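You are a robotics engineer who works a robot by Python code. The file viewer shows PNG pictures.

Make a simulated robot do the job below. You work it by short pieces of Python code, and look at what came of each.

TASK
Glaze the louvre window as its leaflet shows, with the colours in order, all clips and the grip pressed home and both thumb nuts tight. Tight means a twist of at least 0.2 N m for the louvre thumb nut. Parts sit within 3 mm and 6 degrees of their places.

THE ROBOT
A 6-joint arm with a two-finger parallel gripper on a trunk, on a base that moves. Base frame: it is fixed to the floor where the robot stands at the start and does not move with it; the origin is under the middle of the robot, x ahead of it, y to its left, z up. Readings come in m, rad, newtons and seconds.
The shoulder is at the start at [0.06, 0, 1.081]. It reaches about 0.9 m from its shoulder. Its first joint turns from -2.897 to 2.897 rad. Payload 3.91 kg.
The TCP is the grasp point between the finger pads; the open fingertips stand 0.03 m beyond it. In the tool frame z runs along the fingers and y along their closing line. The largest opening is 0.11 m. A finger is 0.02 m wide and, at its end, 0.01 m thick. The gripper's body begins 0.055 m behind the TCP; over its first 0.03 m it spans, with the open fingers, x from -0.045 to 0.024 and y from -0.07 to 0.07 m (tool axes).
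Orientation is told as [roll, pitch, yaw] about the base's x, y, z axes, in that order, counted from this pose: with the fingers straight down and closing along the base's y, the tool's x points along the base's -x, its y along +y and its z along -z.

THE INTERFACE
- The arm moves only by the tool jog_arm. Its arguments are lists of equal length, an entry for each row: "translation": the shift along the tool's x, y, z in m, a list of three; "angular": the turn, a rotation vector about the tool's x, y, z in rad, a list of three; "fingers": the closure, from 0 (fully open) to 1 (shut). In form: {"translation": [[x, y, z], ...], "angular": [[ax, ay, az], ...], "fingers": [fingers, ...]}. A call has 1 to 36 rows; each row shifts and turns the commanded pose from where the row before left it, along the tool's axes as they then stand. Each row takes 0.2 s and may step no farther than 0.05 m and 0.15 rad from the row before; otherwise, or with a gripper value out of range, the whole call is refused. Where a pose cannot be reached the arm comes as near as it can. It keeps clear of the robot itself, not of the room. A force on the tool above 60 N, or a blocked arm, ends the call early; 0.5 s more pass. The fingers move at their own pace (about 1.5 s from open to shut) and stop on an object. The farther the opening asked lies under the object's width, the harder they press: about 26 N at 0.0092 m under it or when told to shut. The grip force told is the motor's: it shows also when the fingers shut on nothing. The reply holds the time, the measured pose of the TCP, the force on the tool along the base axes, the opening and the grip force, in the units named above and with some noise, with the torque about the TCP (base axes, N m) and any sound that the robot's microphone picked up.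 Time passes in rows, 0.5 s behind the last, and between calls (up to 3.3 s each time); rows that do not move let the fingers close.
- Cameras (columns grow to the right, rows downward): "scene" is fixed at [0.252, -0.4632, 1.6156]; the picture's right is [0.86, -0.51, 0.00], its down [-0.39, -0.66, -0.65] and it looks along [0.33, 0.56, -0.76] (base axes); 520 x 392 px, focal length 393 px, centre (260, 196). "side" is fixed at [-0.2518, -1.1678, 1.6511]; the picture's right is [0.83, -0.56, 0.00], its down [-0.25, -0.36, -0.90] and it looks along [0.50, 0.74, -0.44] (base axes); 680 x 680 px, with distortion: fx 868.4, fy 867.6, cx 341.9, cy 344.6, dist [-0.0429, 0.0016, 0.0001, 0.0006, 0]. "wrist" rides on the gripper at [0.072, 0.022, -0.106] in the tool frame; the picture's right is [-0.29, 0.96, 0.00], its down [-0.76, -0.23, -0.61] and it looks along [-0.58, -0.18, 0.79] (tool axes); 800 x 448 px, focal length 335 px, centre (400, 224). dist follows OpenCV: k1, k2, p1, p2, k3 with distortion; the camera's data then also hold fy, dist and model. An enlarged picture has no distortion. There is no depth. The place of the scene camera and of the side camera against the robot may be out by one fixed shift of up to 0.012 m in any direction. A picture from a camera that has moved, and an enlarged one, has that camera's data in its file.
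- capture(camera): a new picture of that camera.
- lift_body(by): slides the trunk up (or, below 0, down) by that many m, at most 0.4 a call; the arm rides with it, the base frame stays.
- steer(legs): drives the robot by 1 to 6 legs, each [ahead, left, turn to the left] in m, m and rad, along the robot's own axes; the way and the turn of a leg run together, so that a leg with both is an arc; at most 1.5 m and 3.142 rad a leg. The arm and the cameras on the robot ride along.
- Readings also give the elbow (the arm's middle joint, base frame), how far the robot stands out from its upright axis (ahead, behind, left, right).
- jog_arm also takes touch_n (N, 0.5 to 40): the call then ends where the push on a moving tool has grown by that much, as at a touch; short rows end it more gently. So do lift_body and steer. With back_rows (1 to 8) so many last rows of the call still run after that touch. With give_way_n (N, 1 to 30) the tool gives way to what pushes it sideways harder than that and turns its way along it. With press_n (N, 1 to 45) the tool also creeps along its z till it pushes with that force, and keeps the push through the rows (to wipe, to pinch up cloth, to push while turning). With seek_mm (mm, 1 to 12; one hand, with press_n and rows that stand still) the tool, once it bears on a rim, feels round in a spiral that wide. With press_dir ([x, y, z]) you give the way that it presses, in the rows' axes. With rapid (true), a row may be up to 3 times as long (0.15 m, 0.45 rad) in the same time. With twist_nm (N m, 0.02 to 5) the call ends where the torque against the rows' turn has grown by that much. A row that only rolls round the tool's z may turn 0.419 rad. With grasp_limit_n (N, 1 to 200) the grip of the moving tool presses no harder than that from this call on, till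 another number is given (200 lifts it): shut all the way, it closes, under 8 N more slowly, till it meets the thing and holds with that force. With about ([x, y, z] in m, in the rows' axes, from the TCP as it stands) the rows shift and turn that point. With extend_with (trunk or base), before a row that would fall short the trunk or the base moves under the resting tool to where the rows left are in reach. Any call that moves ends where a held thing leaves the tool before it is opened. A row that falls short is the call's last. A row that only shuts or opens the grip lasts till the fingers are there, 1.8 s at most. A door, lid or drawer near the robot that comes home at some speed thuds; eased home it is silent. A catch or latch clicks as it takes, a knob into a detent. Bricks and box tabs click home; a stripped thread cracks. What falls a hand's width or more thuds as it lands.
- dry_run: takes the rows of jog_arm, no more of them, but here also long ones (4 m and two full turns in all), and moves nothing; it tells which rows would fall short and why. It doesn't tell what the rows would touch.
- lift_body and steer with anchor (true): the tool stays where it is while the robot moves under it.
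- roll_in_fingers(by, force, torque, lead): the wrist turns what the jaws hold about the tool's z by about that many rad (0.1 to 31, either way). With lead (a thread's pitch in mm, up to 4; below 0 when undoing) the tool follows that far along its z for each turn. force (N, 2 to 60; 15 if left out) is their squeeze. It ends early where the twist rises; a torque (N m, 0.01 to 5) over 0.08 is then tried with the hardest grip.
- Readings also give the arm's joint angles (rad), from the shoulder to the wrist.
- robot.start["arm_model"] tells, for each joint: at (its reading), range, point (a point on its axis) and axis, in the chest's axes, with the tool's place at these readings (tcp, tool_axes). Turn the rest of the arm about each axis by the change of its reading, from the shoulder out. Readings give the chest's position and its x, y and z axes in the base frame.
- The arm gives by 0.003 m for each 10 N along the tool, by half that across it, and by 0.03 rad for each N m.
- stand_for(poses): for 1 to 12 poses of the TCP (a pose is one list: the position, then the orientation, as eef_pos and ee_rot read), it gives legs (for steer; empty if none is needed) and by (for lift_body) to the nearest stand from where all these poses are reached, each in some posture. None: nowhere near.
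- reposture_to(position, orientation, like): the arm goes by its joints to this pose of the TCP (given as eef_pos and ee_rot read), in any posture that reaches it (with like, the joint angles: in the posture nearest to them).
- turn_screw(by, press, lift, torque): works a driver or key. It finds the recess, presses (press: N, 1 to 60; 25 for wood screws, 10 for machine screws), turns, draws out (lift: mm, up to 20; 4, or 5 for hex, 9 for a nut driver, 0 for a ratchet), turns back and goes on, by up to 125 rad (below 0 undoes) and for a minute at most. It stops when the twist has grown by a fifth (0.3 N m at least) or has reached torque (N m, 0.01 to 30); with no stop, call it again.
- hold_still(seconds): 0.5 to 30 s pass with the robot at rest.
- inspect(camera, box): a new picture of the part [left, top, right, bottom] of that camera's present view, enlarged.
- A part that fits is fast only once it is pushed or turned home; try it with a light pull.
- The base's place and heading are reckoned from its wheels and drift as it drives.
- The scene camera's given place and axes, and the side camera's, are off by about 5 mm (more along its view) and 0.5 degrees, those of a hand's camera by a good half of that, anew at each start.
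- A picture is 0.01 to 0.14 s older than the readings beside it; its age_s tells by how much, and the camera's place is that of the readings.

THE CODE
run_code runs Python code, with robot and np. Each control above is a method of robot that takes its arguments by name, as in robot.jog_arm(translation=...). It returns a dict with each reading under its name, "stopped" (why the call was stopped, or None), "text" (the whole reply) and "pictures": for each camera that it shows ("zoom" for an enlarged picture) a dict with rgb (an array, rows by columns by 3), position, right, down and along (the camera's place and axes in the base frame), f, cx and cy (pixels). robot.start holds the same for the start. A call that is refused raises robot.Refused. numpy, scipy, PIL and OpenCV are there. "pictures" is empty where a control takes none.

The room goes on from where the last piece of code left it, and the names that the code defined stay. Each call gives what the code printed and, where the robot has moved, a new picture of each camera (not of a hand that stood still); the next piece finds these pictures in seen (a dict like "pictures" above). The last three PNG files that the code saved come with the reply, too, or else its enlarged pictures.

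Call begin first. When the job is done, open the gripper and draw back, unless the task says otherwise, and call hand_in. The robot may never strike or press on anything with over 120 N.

Request:
begin()

```text
The code runs in /workdir/runs/start0.
time: 0.0
eef_pos: [0.263, -0.2184, 1.08]
ee_rot: [0.0, 0.001, 0.0]
ft_force: [-0.2, 0.0, 0.0]
torque: [0.04, 0.02, -0.02]
grip_width: 0.11
grip_force: 0.0
joint angles: [0.822, 0.089, 0.0, 1.895, 0.0, 1.157, -0.822]
elbow: [0.0618, 0.0, 1.447]
trunk travel left (down, up): [-0.521, 0.069]
robot x, y, heading: [-0.0001, -0.0032, -0.003]
stands out: [0.318, 0.296, 0.296, 0.296]
chest position: [-0.0006, 0.0009, 1.0813]
chest axes: [[1.0, 0.0, 0.0], [0.0, 1.0, -0.0001], [0.0, 0.0001, 1.0]]
at 0 s; pictures: scene, wrist, side
```

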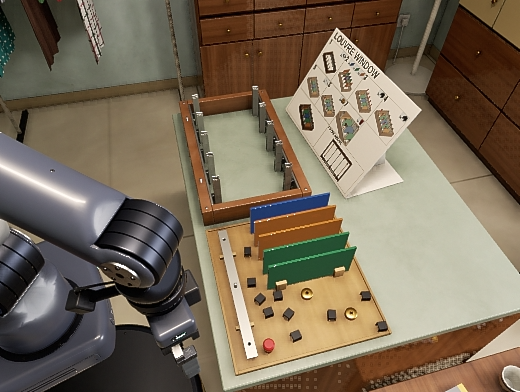

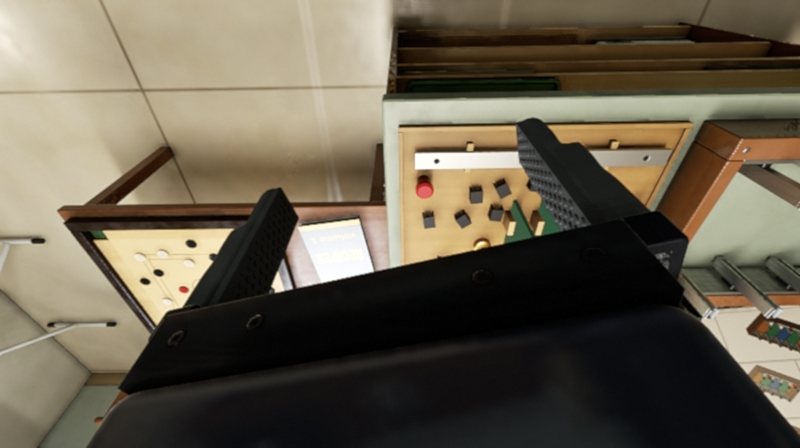

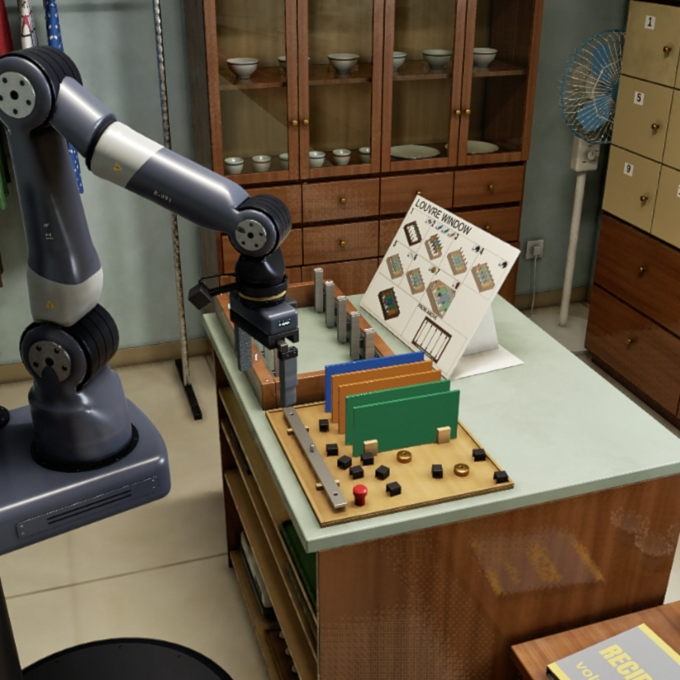

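```python
from PIL import Image
print(robot.start.keys())
print(robot.start['arm_model'])
for k,v in robot.start['pictures'].items():
    print(k,{a:b for a,b in v.items() if a!='rgb'})
r=robot.inspect(camera='scene',box=[280,20,430,200]); Image.fromarray(r['pictures']['zoom']['rgb']).save('a.png'); print(r['pictures']['zoom']['rgb'].shape)
r=robot.inspect(camera='side',box=[350,185,530,385]); Image.fromarray(r['pictures']['zoom']['rgb']).save('b.png'); print(r['pictures']['zoom']['rgb'].shape)
print(r['text'])
```

```text
dict_keys(['stopped', 'text', 'time', 'eef_pos', 'ee_rot', 'ft_force', 'torque', 'grip_width', 'grip_force', 'joint angles', 'elbow', 'trunk travel left (down, up)', 'robot x, y, heading', 'stands out', 'chest position', 'chest axes', 'pictures', 'arm_model'])
{'at': [0.82118, 0.08936, 0.0, 1.89508, 0.0, 1.15715, -0.82118], 'range': [[-2.86234, 2.86234], [-1.46608, 2.05949], [0.0, 0.0], [0.03491, 2.6529], [-2.86234, 2.86234], [-2.00713, 2.00713], [-3.00197, 3.00197]], 'point': [[0.06, -0.0001, -0.1655], [0.06, -0.0001, 0.0002], [0.0666, -0.0073, 0.1089], [0.0617, -0.0021, 0.3654], [0.1206, -0.0653, 0.2947], [0.2631, -0.2184, 0.2028], [0.2631, -0.2184, 0.1328]], 'axis': [[0.0, 0.0001, -1.0], [0.732, 0.6813, 0.0001], [0.0, 0.0, 0.0], [0.732, 0.6813, 0.0001], [0.6239, -0.6702, -0.402], [0.732, 0.6813, 0.0001], [0.0, 0.0001, -1.0]], 'slides': [False, False, False, False, False, False, False], 'tcp': [0.2631, -0.2184, -0.0022], 'tool_axes': [[-1.0, 0.0, 0.0], [0.0, 1.0, 0.0001], [0.0, 0.0001, -1.0]]}
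scene {'position': array([ 0.252 , -0.4632,  1.6156]), 'right': array([ 0.862 , -0.5069,  0.    ]), 'down': array([-0.3867, -0.6576, -0.6465]), 'along': array([ 0.3277,  0.5573, -0.7629]), 'f': 393.0, 'cx': 260.0, 'cy': 196.0, 'age_s': 0.072}
wrist {'position': array([ 0.1907, -0.195 ,  1.1849]), 'right': array([ 2.909e-01,  9.568e-01, -2.000e-04]), 'down': array([ 0.7592, -0.2307,  0.6086]), 'along': array([ 0.5822, -0.1771, -0.7935]), 'f': 335.3, 'cx': 400.0, 'cy': 224.0, 'age_s': 0.027}
side {'position': array([-0.2518, -1.1678,  1.6511]), 'right': array([ 0.8277, -0.5611,  0.    ]), 'down': array([-0.2472, -0.3646, -0.8978]), 'along': array([ 0.5037,  0.7431, -0.4405]), 'f': 868.4, 'cx': 341.9, 'cy': 344.6, 'fy': 867.6, 'dist': array([-0.0429,  0.0016,  0.0001,  0.0006,  0.    ]), 'model': 'radial', 'age_s': 0.082}
(392, 520, 3)
(680, 680, 3)
3.39 times; it has an f, cx and cy of its own
at 0 s; pictures: a.png, b.png
```

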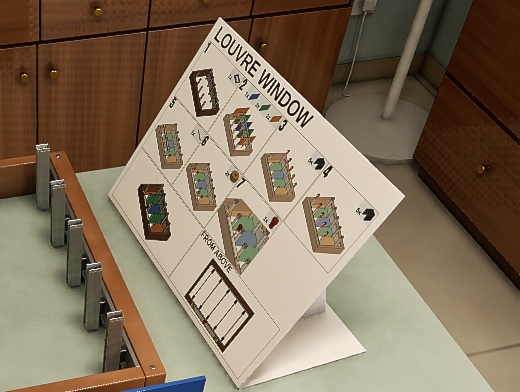

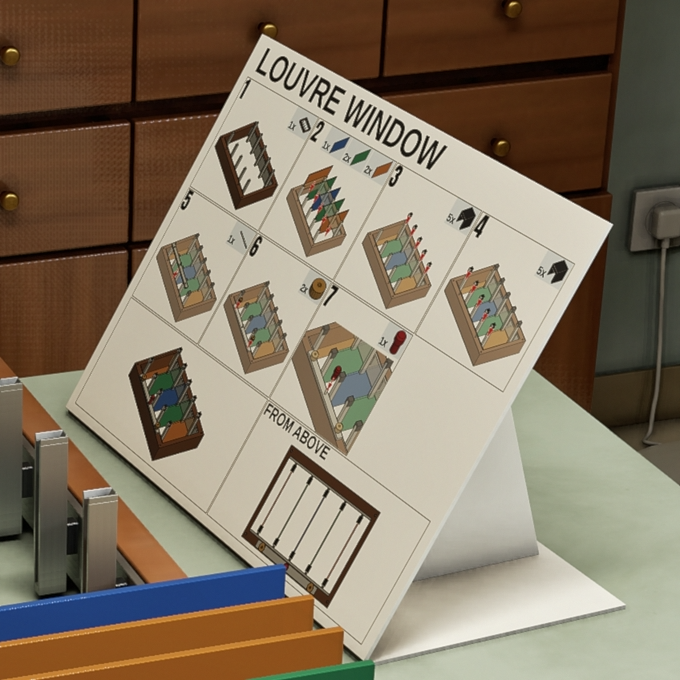

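```python
def zoom(cam,box,name):
    r=robot.inspect(camera=cam,box=box); p=r['pictures']['zoom']; Image.fromarray(p['rgb']).save(name); return p
zoom('side',[385,195,495,305],'a.png')
zoom('side',[195,255,395,425],'b.png')
zoom('side',[255,340,525,530],'c.png')
```

```text
at 0 s; pictures: a.png, b.png, c.png
```

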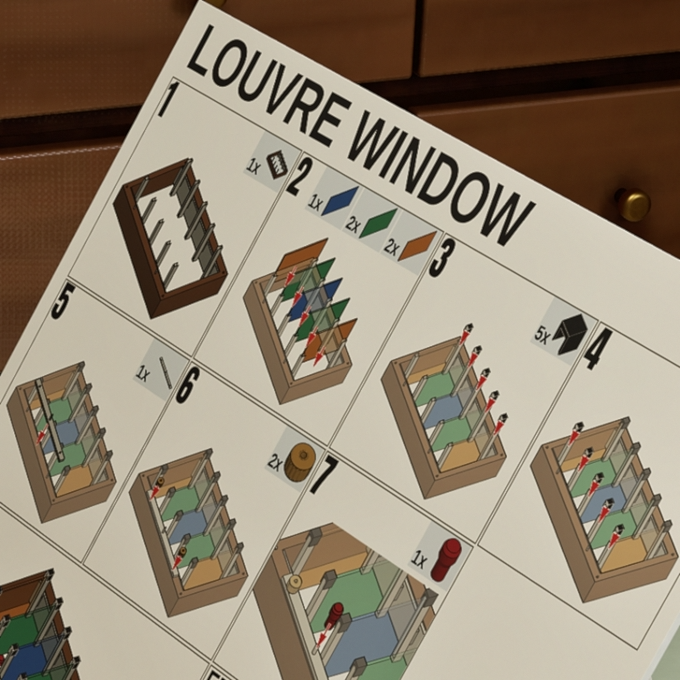

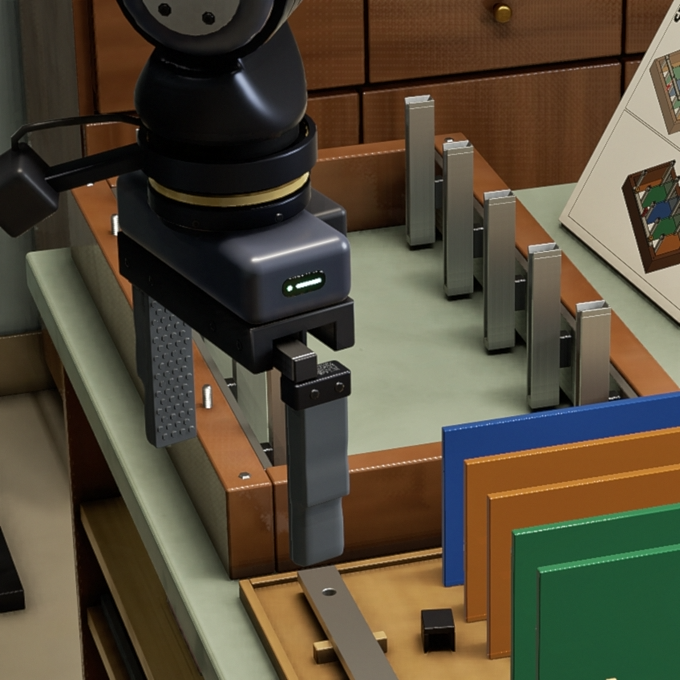

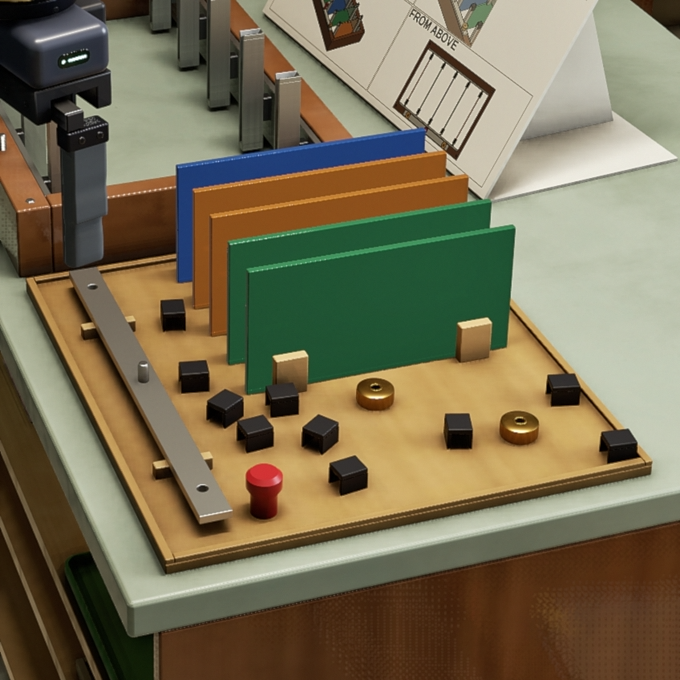

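```python
zoom('scene',[165,75,335,235],'a.png')
zoom('scene',[195,185,405,385],'b.png')
zoom('side',[365,270,475,380],'c.png')
```

```text
at 0 s; pictures: a.png, b.png, c.png
```

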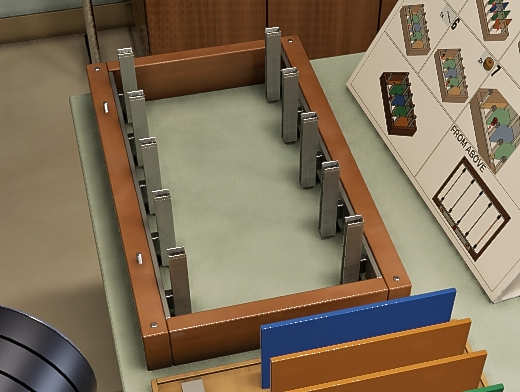

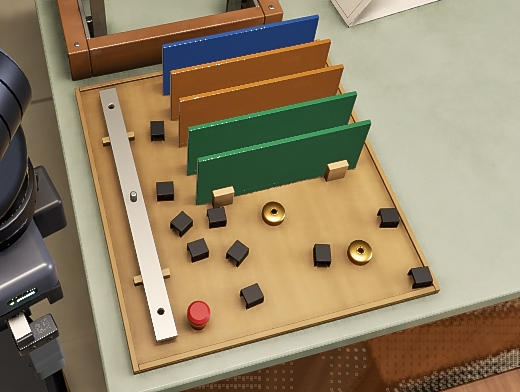

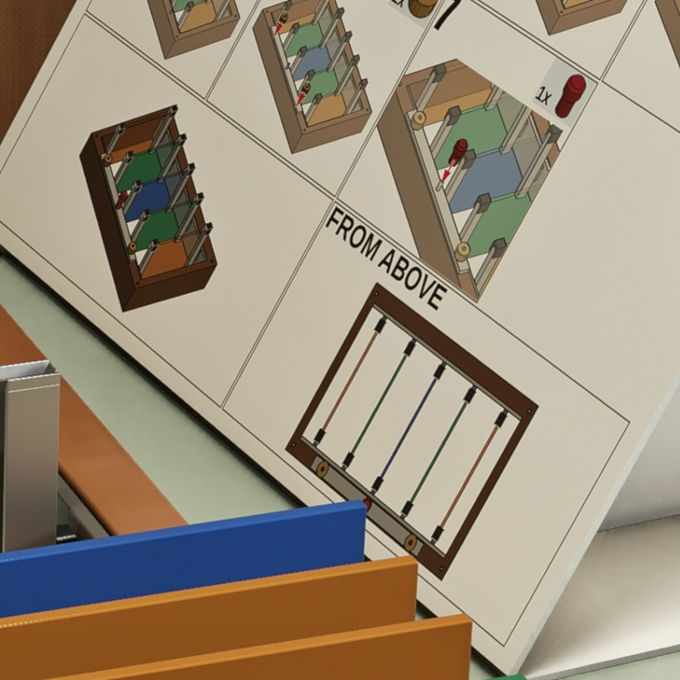

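```python
import cv2, json, time
from scipy.spatial.transform import Rotation as Rot
np.set_printoptions(precision=4,suppress=True,linewidth=160)
R0=np.diag([-1.,1,-1])
def rpy2R(rpy): return Rot.from_euler('xyz',rpy).as_matrix()@R0
def R2rpy(R): return Rot.from_matrix(R@R0.T).as_euler('xyz')
def ray(p,uv):
    u,v=uv
    if 'dist' in p and p['dist'] is not None:
        K=np.array([[p['f'],0,p['cx']],[0,p.get('fy',p['f']),p['cy']],[0,0,1.]])
        x,y=cv2.undistortPoints(np.array([[[u,v]]],float),K,np.array(p['dist'],float))[0,0]
    else:
        x,y=(u-p['cx'])/p['f'],(v-p['cy'])/p.get('fy',p['f'])
    d=np.array(p['along'])+x*np.array(p['right'])+y*np.array(p['down'])
    return np.array(p['position'],float),d/np.linalg.norm(d)
def onz(p,uv,z):
    o,d=ray(p,uv); return o+d*(z-o[2])/d[2]
def tri(obs):
    A=np.zeros((3,3));b=np.zeros(3);rs=[]
    for p,uv in obs:
        o,d=ray(p,uv);M=np.eye(3)-np.outer(d,d);A+=M;b+=M@o;rs.append((o,M))
    X=np.linalg.solve(A,b)
    return X,[round(float(np.linalg.norm(M@(X-o)))*1000,2) for o,M in rs]
def proj(p,X):
    X=np.atleast_2d(X)-np.array(p['position'])
    c=np.stack([X@p['right'],X@p['down'],X@p['along']],1)
    x,y=c[:,0]/c[:,2],c[:,1]/c[:,2]
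    if 'dist' in p and p['dist'] is not None:
        k1,k2,p1,p2,k3=p['dist'];r2=x*x+y*y;s=1+k1*r2+k2*r2**2+k3*r2**3
        x,y=x*s+2*p1*x*y+p2*(r2+2*x*x),y*s+p1*(r2+2*y*y)+2*p2*x*y
    return np.stack([p['f']*x+p['cx'],p.get('fy',p['f'])*y+p['cy']],1).squeeze()
scA=zoom('scene',[165,75,335,235],'t.png'); scB=zoom('scene',[195,185,405,385],'t.png')
sdB=zoom('side',[195,255,395,425],'t.png'); sdC=zoom('side',[255,340,525,530],'t.png')
import os; os.remove('t.png')
for n,o in {
 'far ch5 top':[(scA,(273,30)),(sdB,(420,99))],
 'far ch4 top':[(scA,(290,71)),(sdB,(458,144))],
 'far ch3 top':[(scA,(310,115)),(sdB,(499,194))],
 'far ch2 top':[(scA,(331,164)),(sdB,(544,247))],
 'far ch1 top':[(scA,(354,218)),(sdB,(594,305))],
 'stud1 top':[(scA,(139,254)),(sdB,(207,387))],
 'screw':[(scA,(153,325)),(sdB,(245,475))],
 'blue TL':[(scB,(163,45)),(sdC,(177,166))],
 'blue TR':[(scB,(319,16)),(sdC,(424,129))],
 'green TL':[(scB,(198,159)),(sdC,(247,270))],
 'green TR':[(scB,(370,121)),(sdC,(514,226))],
 'green BL':[(scB,(198,204)),(sdC,(247,392))],
 'grip top':[(scB,(198,311)),(sdC,(264,474))],
 'nut1':[(scB,(273,210)),(sdC,(375,387))],
 'nut2':[(scB,(360,250)),(sdC,(519,420))],
 'hole1':[(scB,(161,311)),(sdC,(203,488))],
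 'hole2':[(scB,(111,106)),(sdC,(93,286))],
 'tray corner':[(scB,(439,290)),(sdC,(651,464))],
 }.items(): print(n,*tri(o))
```

```text
far ch5 top [0.7549 0.4167 0.925 ] [1.64, 1.64]
far ch4 top [0.7317 0.3356 0.9245] [2.19, 2.19]
far ch3 top [0.713  0.26   0.9199] [2.11, 2.11]
far ch2 top [0.6915 0.1803 0.9178] [2.7, 2.7]
far ch1 top [0.6708 0.1012 0.9148] [3.76, 3.76]
stud1 top [0.4691 0.2033 0.8758] [1.52, 1.52]
screw [0.445  0.1193 0.8625] [2.56, 2.56]
blue TL [0.5217 0.0332 0.9061] [2.8, 2.8]
blue TR [ 0.7076 -0.0244  0.9074] [3.7, 3.7]
green TL [ 0.4792 -0.1174  0.9039] [3.4, 3.4]
green TR [ 0.6679 -0.1722  0.9031] [4.93, 4.93]
green BL [ 0.4789 -0.1199  0.8071] [2.81, 2.81]
grip top [ 0.4121 -0.2322  0.8311] [4.31, 4.31]
nut1 [ 0.5476 -0.1732  0.8144] [4.6, 4.6]
nut2 [ 0.6027 -0.2602  0.8144] [4.89, 4.89]
hole1 [ 0.3813 -0.2091  0.8191] [3.83, 3.83]
hole2 [0.4501 0.0391 0.8246] [3.13, 3.13]
tray corner [ 0.6531 -0.3352  0.8017] [5.4, 5.4]
at 0 s; pictures: 011_zoom.png, 012_zoom.png, 013_zoom.png
```

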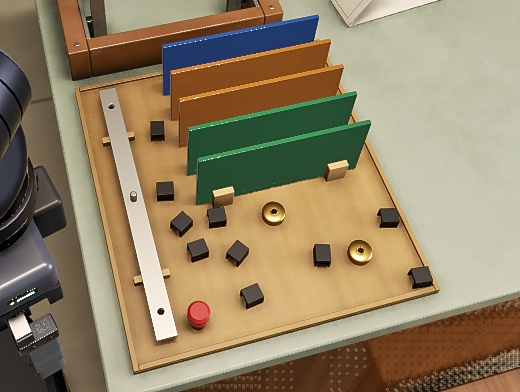

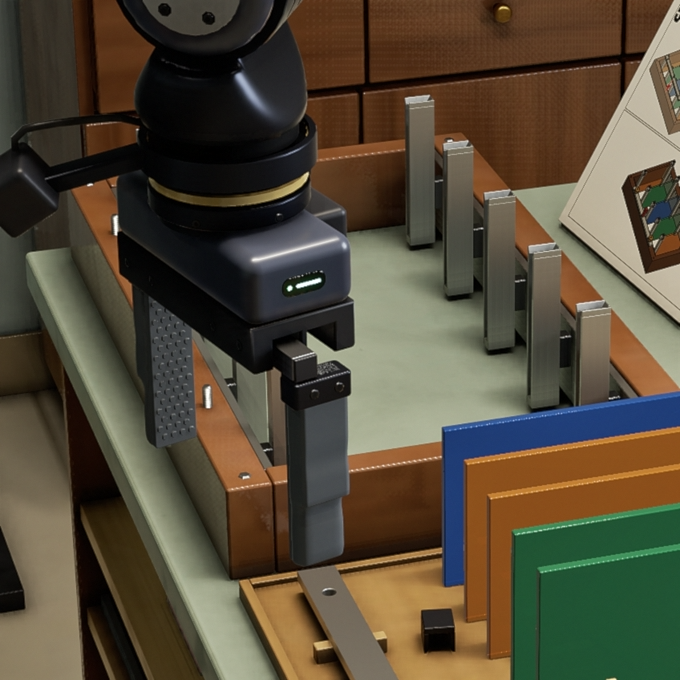

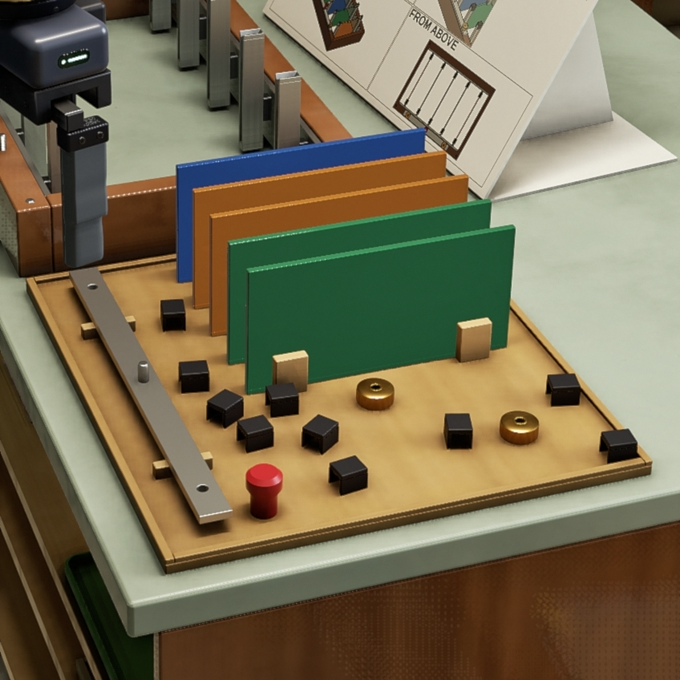

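```python
P=robot.start['pictures']
print(tri([(P['scene'],(226,388)),(P['side'],(306,543))]))
print(onz(P['scene'],(173,116),0.8),onz(P['scene'],(226,388),0.8),onz(P['side'],(306,543),0.8),onz(P['side'],(203,317),0.8), onz(P['wrist'],(385,94),0.8), onz(P['wrist'],(800,85),0.8))
yaw=np.radians(-15)
poses=[[0.755,0.417,0.93,0,0,yaw],[0.755,0.417,1.0,0,0,yaw],[0.645,-0.325,0.83,0,0,yaw],[0.645,-0.325,1.0,0,0,yaw],[0.66,0.44,1.06,0,0,yaw],[0.41,-0.23,0.83,0,0,yaw],[0.47,0.2,0.88,0,0,yaw]]
print(robot.stand_for(poses=poses))
```

```text
(array([ 0.3028, -0.2475,  0.781 ]), [1.42, 1.42])
[0.5305 0.5747 0.8   ] [ 0.3005 -0.2516  0.8   ] [ 0.2917 -0.2686  0.8   ] [0.5313 0.5774 0.8   ] [ 0.2935 -0.2438  0.8   ] [0.4168 0.195  0.8   ]
{'stopped': None, 'text': 'legs: None\nby: None', 'legs': None, 'by': None, 'pictures': {}}
at 0 s; pictures: scene, wrist, side
```

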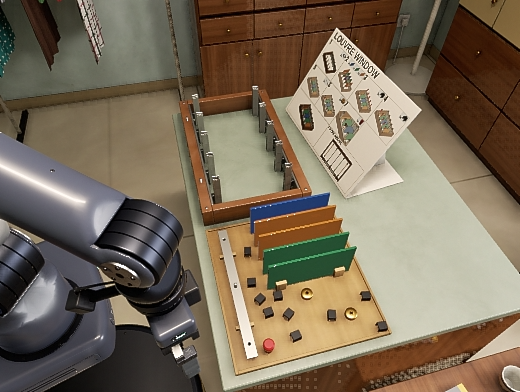

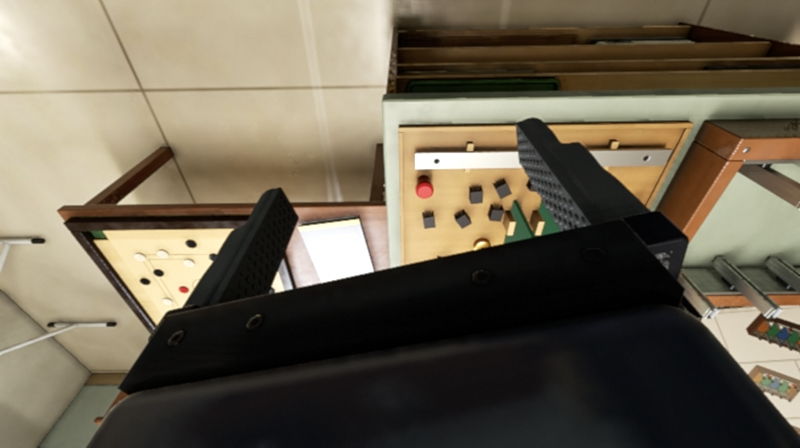

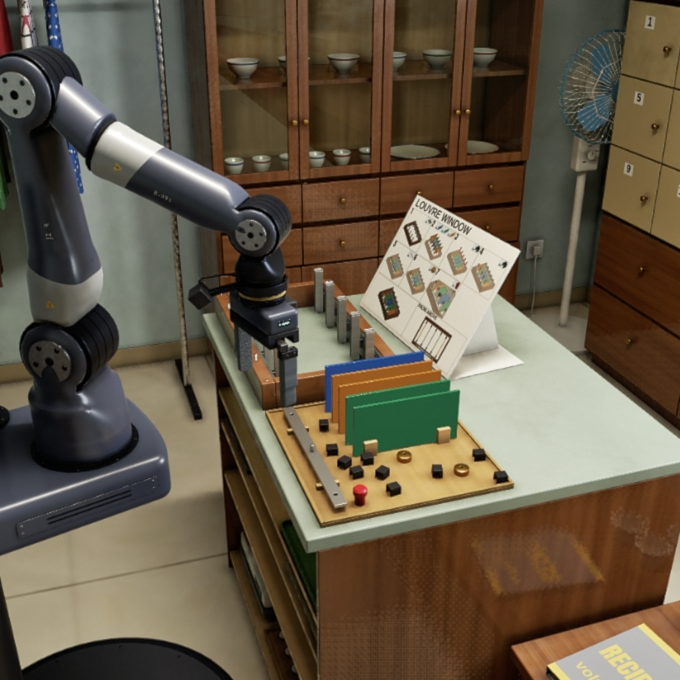

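```python
S={}
def upd(r):
    for k in ['eef_pos','ee_rot','ft_force','torque','grip_width','grip_force','joint angles','time','robot x, y, heading','chest position']:
        if k in r: S[k]=np.array(r[k])
    return r
def show(r):
    print('pos',np.array(r['eef_pos']),'rpy',np.array(r['ee_rot']),'F',np.array(r['ft_force']),'T',np.array(r['torque']),'w',r['grip_width'],'gf',r['grip_force'],'stop',r['stopped'])
r=upd(robot.steer(legs=[[0,0,-0.273],[0.02,0.22,0]]))
print(r['text']); print(r.keys())
```

```text
time: 2.9
eef_pos: [0.2742, -0.0684, 1.079]
ee_rot: [0.0, 0.0, -0.279]
ft_force: [1.0, -1.0, 0.2]
torque: [0.03, 0.0, -0.01]
grip_width: 0.11
grip_force: 0.1
joint angles: [0.82, 0.089, 0.0, 1.895, 0.0, 1.157, -0.82]
elbow: [0.139, 0.1912, 1.4472]
trunk travel left (down, up): [-0.521, 0.069]
robot x, y, heading: [0.0819, 0.2115, -0.278]
stands out: [0.318, 0.296, 0.296, 0.296]
chest position: [0.0803, 0.2132, 1.0812]
chest axes: [[0.9615, -0.2749, 0.0], [0.2749, 0.9615, -0.0002], [0.0001, 0.0002, 1.0]]
dict_keys(['stopped', 'text', 'time', 'eef_pos', 'ee_rot', 'ft_force', 'torque', 'grip_width', 'grip_force', 'joint angles', 'elbow', 'trunk travel left (down, up)', 'robot x, y, heading', 'stands out', 'chest position', 'chest axes', 'pictures'])
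at 3 s; pictures: scene, wrist, side
```

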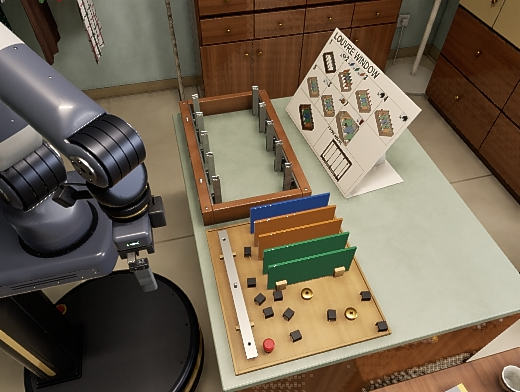

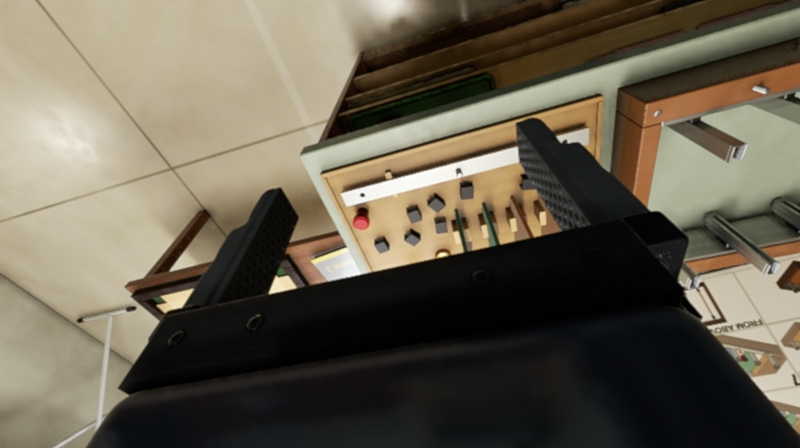

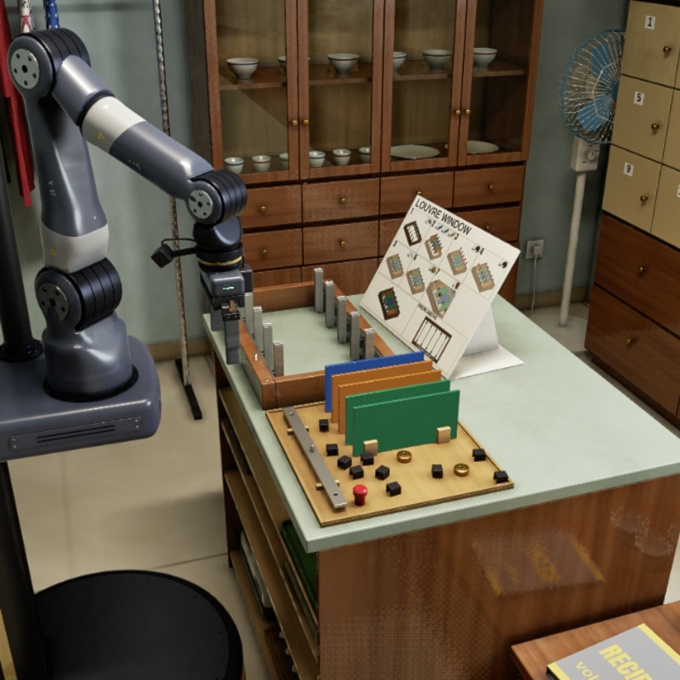

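```python
FING=[0.0]
def cur(): return S['eef_pos'].copy(), rpy2R(S['ee_rot'])
def rows_between(p0,Ra,p1,Rb,step=0.03,astep=0.12,nmin=1):
    rv=Rot.from_matrix(Ra.T@Rb).as_rotvec()
    n=max(nmin,int(np.ceil(np.linalg.norm(p1-p0)/step-1e-9)),int(np.ceil(np.linalg.norm(rv)/astep-1e-9)))
    T=[];A=[];R=Ra.copy()
    for i in range(n):
        T.append((R.T@((p1-p0)/n)).tolist());A.append((rv/n).tolist());R=R@Rot.from_rotvec(rv/n).as_matrix()
    return T,A
def jog(T,A=None,f=None,**kw):
    if A is None: A=[[0,0,0]]*len(T)
    if f is not None and np.isscalar(f): FING[0]=f
    F=[FING[0]]*len(T) if (f is None or np.isscalar(f)) else list(f)
    FING[0]=F[-1]
    return upd(robot.jog_arm(translation=[list(map(float,t)) for t in T],angular=[list(map(float,a)) for a in A],fingers=[float(x) for x in F],**kw))
def still(n=3,f=None,**kw): return jog([[0,0,0]]*n,f=f,**kw)
YAW=-0.275
def RY(yaw=None,pitch=0,roll=0):
    # yaw about base z, then pitch/roll about the yawed axes
    yaw=YAW if yaw is None else yaw
    return rpy2R([roll,pitch,yaw])
p0,Ra=cur()
T,A=rows_between(p0,Ra,np.array([0.47,0.2,1.08]),RY())
r=jog(T,A); show(r); print(r['text'])
for i in range(5):
    r=still(2); show(r)
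```

```text
pos [0.4686 0.1996 1.0801] rpy [ 0.     0.    -0.279] F [-1.2  0.7 -0.1] T [0.01 0.01 0.  ] w 0.11 gf 0.0 stop None
time: 6.4
eef_pos: [0.4686, 0.1996, 1.0801]
ee_rot: [0.0, 0.0, -0.279]
ft_force: [-1.2, 0.7, -0.1]
torque: [0.01, 0.01, 0.0]
grip_width: 0.11
grip_force: 0.0
joint angles: [-0.288, 0.171, 0.0, 1.805, 0.0, 1.166, 0.288]
elbow: [0.1704, 0.1972, 1.4453]
joints allow a turn about the tool's z of: [2.618, -3.142]
trunk travel left (down, up): [-0.521, 0.069]
robot x, y, heading: [0.0819, 0.2115, -0.278]
stands out: [0.425, 0.296, 0.296, 0.296]
chest position: [0.0807, 0.2136, 1.0812]
chest axes: [[0.9615, -0.2748, -0.0003], [0.2748, 0.9615, -0.0006], [0.0004, 0.0005, 1.0]]
pos [0.4684 0.1997 1.0799] rpy [ 0.     0.    -0.279] F [0.4 0.6 0.3] T [ 0.   -0.01 -0.01] w 0.11 gf 0.1 stop None
pos [0.4684 0.1997 1.0799] rpy [ 0.     0.    -0.279] F [-0.4 -1.  -0.3] T [ 0.01  0.03 -0.01] w 0.11 gf 0.0 stop None
pos [0.4684 0.1997 1.0799] rpy [ 0.     0.    -0.279] F [ 0.3  0.2 -0.5] T [0.   0.01 0.01] w 0.11 gf 0.1 stop None
pos [0.4684 0.1997 1.0799] rpy [ 0.     0.    -0.279] F [-0.7 -1.  -0.8] T [-0.02 -0.01  0.  ] w 0.11 gf 0.0 stop None
pos [0.4684 0.1997 1.0799] rpy [ 0.     0.    -0.279] F [ 0.6 -0.2 -0.2] T [-0.01  0.02 -0.02] w 0.11 gf 0.2 stop None
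at 9 s; pictures: scene, wrist, side
```

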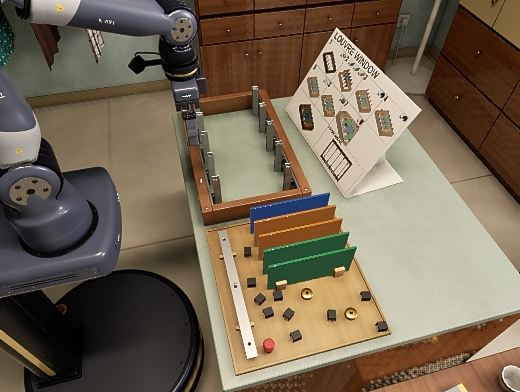

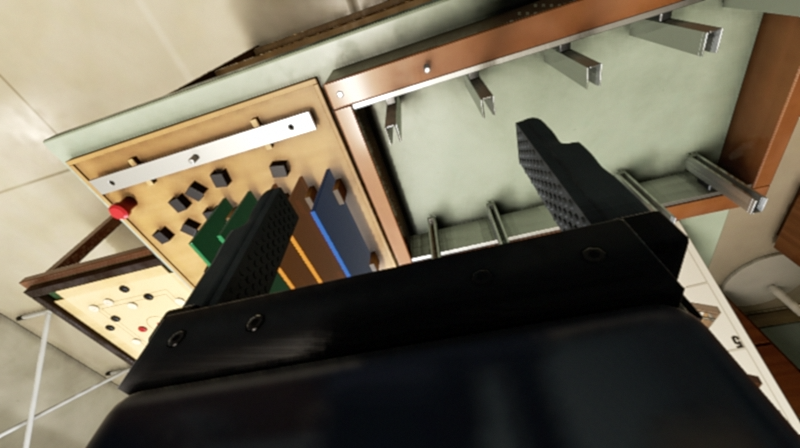

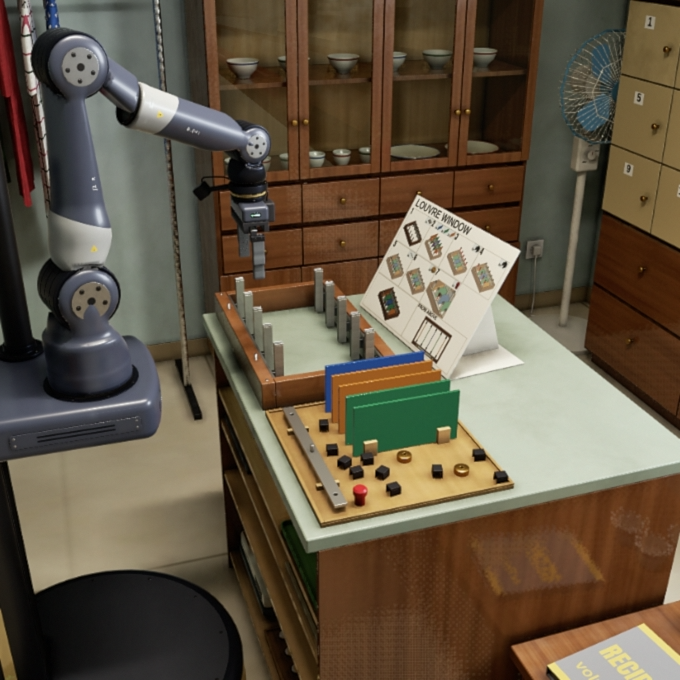

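```python
for a in [0.004,0.004,0.004,-0.004,-0.004,-0.004]:
    r=jog([[0,0,0]],[[0,0,-a]]); show(r); print(r['joint angles'])
for d in [0.0005,0.0005,0.0005,-0.0005,-0.0005,-0.0005]:
    r=jog([[0,d,0]]); show(r)
for d in [0.0005,0.0005,0.0005,-0.0005,-0.0005,-0.0005]:
    r=jog([[d,0,0]]); show(r)
print(r['eef_pos'],r['ee_rot'])
c=robot.capture(camera='wrist'); print(c['text']); print({k:v for k,v in c['pictures']['wrist'].items() if k!='rgb'})
```

```text
pos [0.4683 0.1994 1.0806] rpy [-0.001  0.    -0.267] F [ 0.5 -0.1 -0.2] T [-0.01  0.03  0.01] w 0.11 gf 0.0 stop None
[-0.288, 0.169, 0.0, 1.805, 0.0, 1.168, 0.278]
pos [0.4701 0.1998 1.0805] rpy [-0.001  0.    -0.267] F [ 0.3 -0.3 -0.6] T [-0.01 -0.05 -0.02] w 0.11 gf 0.0 stop None
[-0.284, 0.173, 0.0, 1.803, 0.0, 1.168, 0.276]
pos [0.4704 0.1994 1.08  ] rpy [ 0.     0.001 -0.26 ] F [ 0.5  0.2 -0.4] T [ 0.01 -0.02  0.02] w 0.11 gf 0.0 stop None
[-0.286, 0.175, 0.0, 1.801, -0.002, 1.166, 0.269]
pos [0.4704 0.1994 1.0801] rpy [ 0.     0.001 -0.26 ] F [-0.1  0.1 -0.7] T [-0.02 -0.02  0.01] w 0.11 gf 0.1 stop None
[-0.286, 0.175, 0.0, 1.801, -0.002, 1.166, 0.269]
pos [0.4704 0.1991 1.0798] rpy [-0.002  0.002 -0.268] F [ 1.1  0.4 -0.2] T [ 0.02  0.   -0.02] w 0.11 gf 0.1 stop None
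[-0.286, 0.175, 0.0, 1.801, -0.002, 1.166, 0.278]
pos [0.4709 0.1996 1.0805] rpy [-0.004  0.003 -0.27 ] F [-0.7  0.2 -0.3] T [ 0.01  0.02 -0.02] w 0.11 gf 0.0 stop None
[-0.288, 0.175, 0.0, 1.799, -0.002, 1.168, 0.279]
pos [0.4709 0.1996 1.0804] rpy [-0.004  0.003 -0.268] F [ 1.5  0.7 -0.7] T [ 0.05 -0.03 -0.01] w 0.11 gf 0.0 stop None
pos [0.4714 0.1998 1.0794] rpy [-0.004  0.003 -0.268] F [ 0.1 -0.2  0.1] T [-0.01 -0.01  0.  ] w 0.11 gf 0.0 stop None
pos [0.4715 0.1998 1.0795] rpy [-0.004  0.003 -0.268] F [ 0.2 -0.3 -0.3] T [ 0.02  0.01 -0.01] w 0.11 gf 0.0 stop None
pos [0.4715 0.1996 1.0794] rpy [-0.002  0.002 -0.268] F [-0.6  0.3 -0.3] T [ 0.01 -0.05  0.  ] w 0.11 gf 0.0 stop None
pos [0.4714 0.1994 1.0792] rpy [-0.002  0.003 -0.268] F [-0.8  0.   0.4] T [ 0.   -0.01  0.  ] w 0.11 gf 0.0 stop None
pos [0.4711 0.1985 1.0801] rpy [-0.002  0.003 -0.268] F [-0.8  0.5  0.1] T [ 0.02  0.02 -0.01] w 0.11 gf 0.1 stop None
pos [0.47   0.1995 1.0794] rpy [-0.004  0.003 -0.268] F [ 0.4 -0.4 -1.2] T [-0.01  0.03 -0.02] w 0.11 gf 0.1 stop None
pos [0.47   0.1995 1.0795] rpy [-0.002  0.002 -0.268] F [ 0.2 -1.7 -0.4] T [ 0.03 -0.01  0.01] w 0.11 gf 0.0 stop None
pos [0.4674 0.1992 1.0797] rpy [-0.002  0.002 -0.268] F [-0.5  0.3 -0.1] T [ 0.02 -0.03  0.01] w 0.11 gf 0.1 stop None
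pos [0.4699 0.1991 1.0796] rpy [-0.004  0.003 -0.268] F [ 0.6 -0.9  0.7] T [ 0.02 -0.01 -0.02] w 0.11 gf 0.1 stop None
pos [0.4698 0.1991 1.0796] rpy [-0.002  0.003 -0.268] F [-0.2 -0.5 -0.7] T [-0.02  0.03 -0.02] w 0.11 gf 0.1 stop None
pos [0.4703 0.1984 1.0798] rpy [-0.002  0.003 -0.268] F [ 0.6 -0.7  0.2] T [0.   0.02 0.  ] w 0.11 gf 0.1 stop None
[0.4703, 0.1984, 1.0798] [-0.002, 0.003, -0.268]
taken
{'position': array([0.4051, 0.2408, 1.1874]), 'right': array([ 0.5354,  0.8446, -0.0031]), 'down': array([ 0.6712, -0.4233,  0.6085]), 'along': array([ 0.5126, -0.3278, -0.7936]), 'f': 335.3, 'cx': 400.0, 'cy': 224.0, 'age_s': 0.043}
at 16 s; pictures: scene, wrist, side
```

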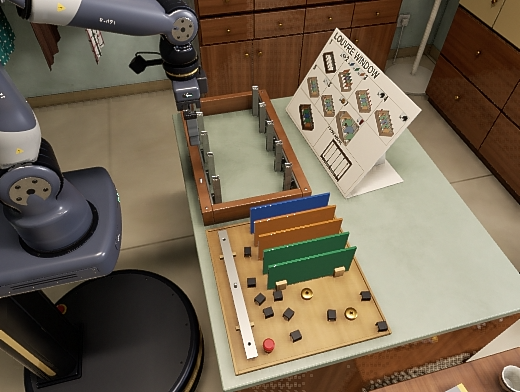

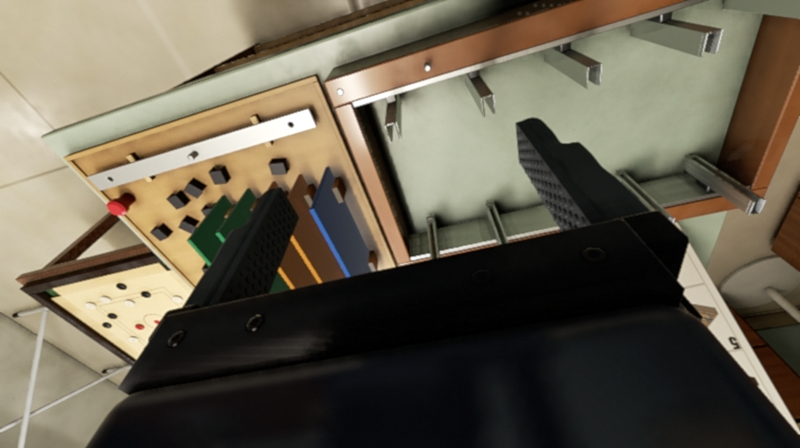

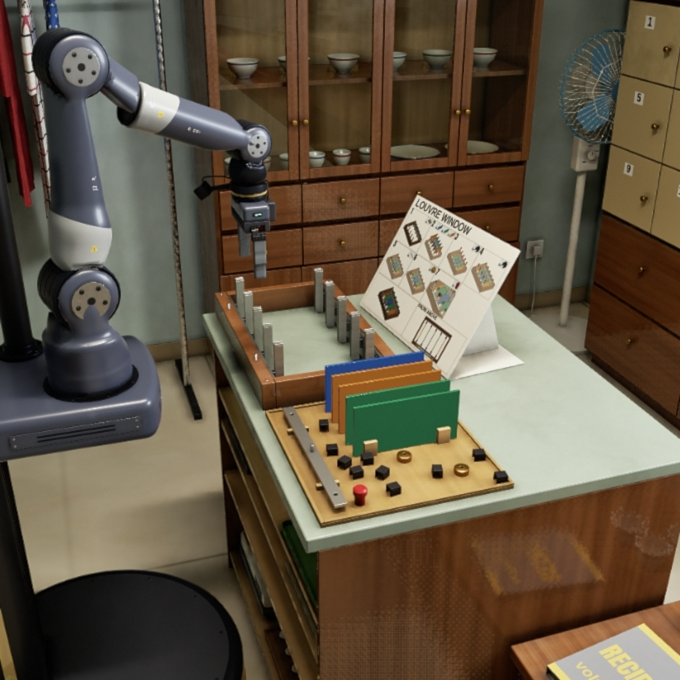

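```python
def perr(p,R):
    p0,Ra=cur(); return p-p0, Rot.from_matrix(R@Ra.T).as_rotvec()
def goto(p,R=None,f=None,step=0.03,tol=0.0007,atol=0.004,it=3,verbose=False,**kw):
    p=np.array(p,float); R=RY() if R is None else R
    p0,Ra=cur(); T,A=rows_between(p0,Ra,p,R,step)
    while len(T)>35:
        r=jog(T[:35],A[:35],f=f,**kw); T,A=T[35:],A[35:]
        if r['stopped']: show(r); return r
    r=jog(T+[[0,0,0]],A+[[0,0,0]],f=f,**kw)
    if r['stopped']: print('STOP',r['text']); return r
    for i in range(it):
        e,a=perr(p,R)
        if np.linalg.norm(e)<tol and np.linalg.norm(a)<atol: break
        if np.linalg.norm(e)>0.01: print('FAR OFF',e,r['text']); break
        p0,Ra=cur()
        r=jog([Ra.T@e*0.8,[0,0,0]],[Ra.T@a*0.7,[0,0,0]],**kw)
        if r['stopped']: print('STOP',r['text']); return r
    if verbose: show(r)
    return r
def cap(cam='wrist',name=None):
    p=robot.capture(camera=cam)['pictures'][cam]; p=dict(p); p['tcp']=S['eef_pos'].copy(); p['rpy']=S['ee_rot'].copy()
    if name: Image.fromarray(p['rgb']).save(name)
    return p
def zoom(cam,box,name=None):
    box=[int(round(b)) for b in box]
    p=dict(robot.inspect(camera=cam,box=box)['pictures']['zoom']); p['tcp']=S['eef_pos'].copy(); p['rpy']=S['ee_rot'].copy()
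    if name: Image.fromarray(p['rgb']).save(name)
    return p
N=np.array([np.cos(YAW),np.sin(YAW),0]); TT=np.array([-np.sin(YAW),np.cos(YAW),0]); Z=np.array([0,0,1.])
goto([0.53,0.31,0.99],verbose=True)
w=cap('wrist','a.png')
z=zoom('wrist',[300,70,540,204],'b.png'); print(z['rgb'].shape,z['f'],z['cx'],z['cy'],z['along'],w['along'])
```

```text
pos [0.53   0.3077 0.9899] rpy [ 0.004 -0.007 -0.274] F [ 0.   0.  -0.9] T [ 0.   -0.02 -0.02] w 0.11 gf 0.2 stop None
(448, 800, 3) 1117.5 333.3 514.0 [ 0.5198 -0.3246 -0.7902] [ 0.5198 -0.3246 -0.7902]
at 20 s; pictures: scene, wrist, side, a.png, b.png
```

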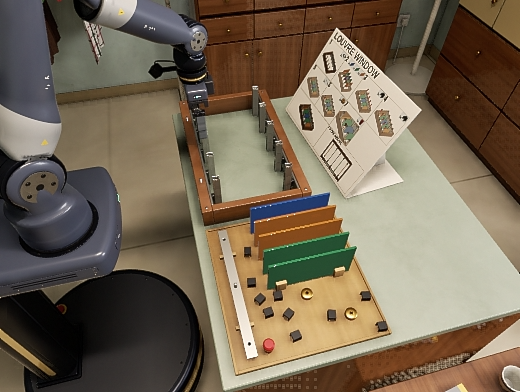

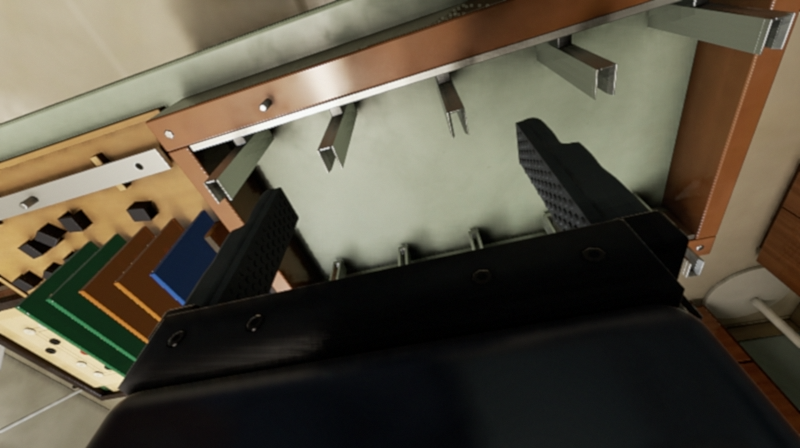

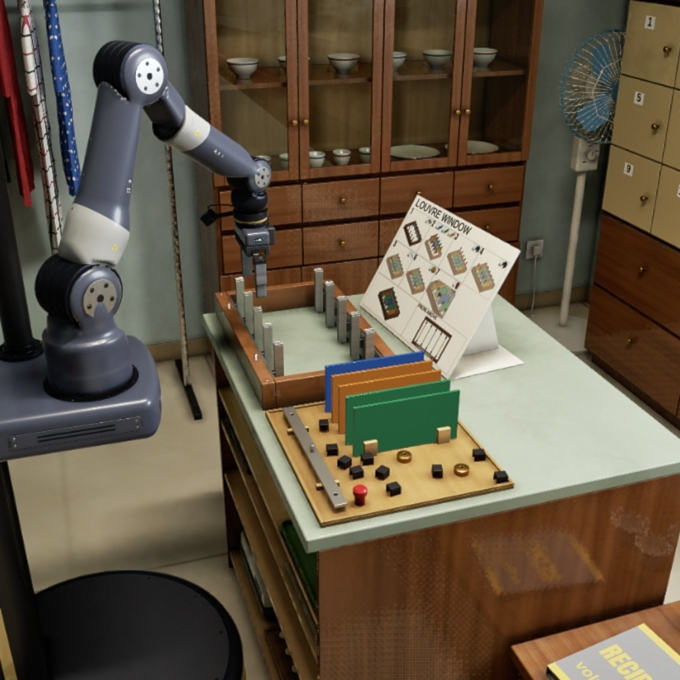

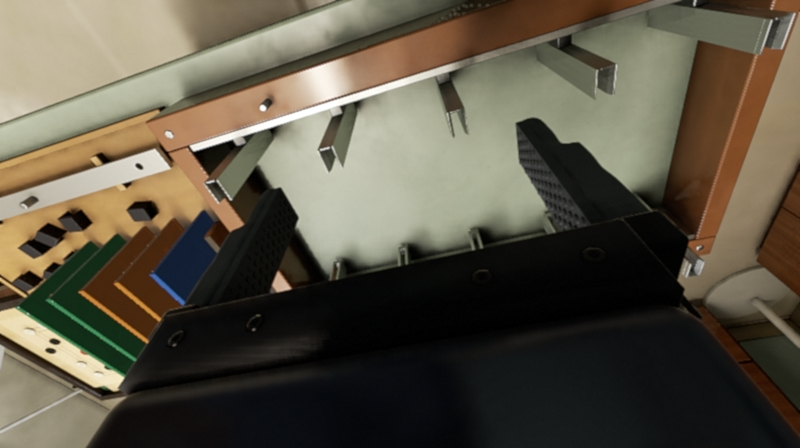

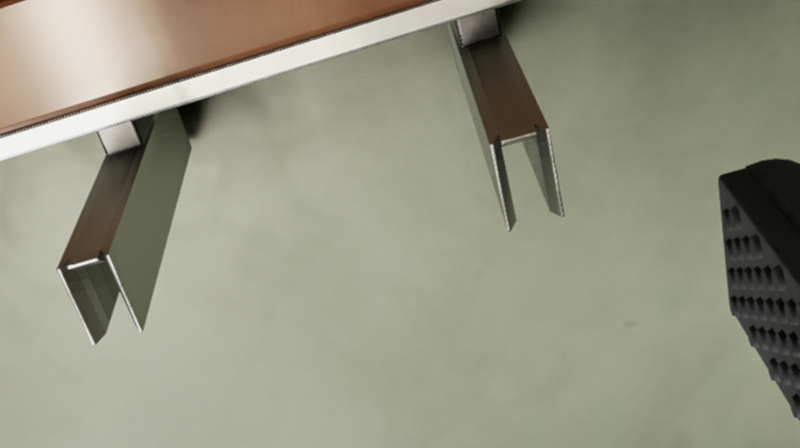

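```python
def mosaic(k=2,rows=None,cols=None,cam='wrist'):
    W,H=800,448; w,h=W//k,H//k
    rows=range(k) if rows is None else rows; cols=range(k) if cols is None else cols
    rows=list(rows);cols=list(cols)
    img=np.zeros((H*len(rows),W*len(cols),3),np.uint8); p0=None
    for i,ri in enumerate(rows):
        for j,cj in enumerate(cols):
            p=zoom(cam,[cj*w,ri*h,cj*w+w,ri*h+h]); img[i*H:(i+1)*H,j*W:(j+1)*W]=p['rgb']
            if p0 is None: p0=p
            else:
                if abs(p['cx']+j*W-p0['cx'])>0.3 or abs(p['cy']+i*H-p0['cy'])>0.3: print('tile mismatch',p['cx'],p['cy'],p0['cx'],p0['cy'])
    p0=dict(p0);p0['rgb']=img;return p0
t=time.time(); m=mosaic(2); print(time.time()-t,m['f'],m['cx'],m['cy'],m['position'])
Image.fromarray(m['rgb']).save('a.png')
p0,Ra=cur(); tg=np.array([0.60,0.25,1.02]); T,A=rows_between(p0,Ra,tg,RY())
t=time.time()
r=jog(T,A); show(r)
for i in range(4): r=still(3); show(r)
print(time.time()-t)
```

```text
5.4333155155181885 670.5 800.0 448.0 [0.4659 0.3502 1.0967]
pos [0.6017 0.2511 1.0197] rpy [ 0.001  0.002 -0.273] F [0.5 0.4 0.3] T [-0.01  0.01 -0.01] w 0.11 gf 0.0 stop None
pos [0.6017 0.2512 1.0197] rpy [ 0.001  0.002 -0.273] F [0.4 0.5 0.4] T [0.01 0.   0.  ] w 0.11 gf 0.1 stop None
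pos [0.6017 0.2512 1.0196] rpy [ 0.001  0.002 -0.273] F [-0.2  0.2  0.3] T [-0.02  0.01  0.02] w 0.11 gf 0.1 stop None
pos [0.6017 0.2512 1.0196] rpy [ 0.001  0.002 -0.273] F [ 0.3  0.1 -0.2] T [-0.01  0.    0.  ] w 0.11 gf 0.1 stop None
pos [0.6017 0.2512 1.0196] rpy [ 0.001  0.002 -0.273] F [0.  0.  1.1] T [-0.01  0.   -0.03] w 0.11 gf 0.0 stop None
3.2910683155059814
at 24 s; pictures: scene, wrist, side, a.png
```

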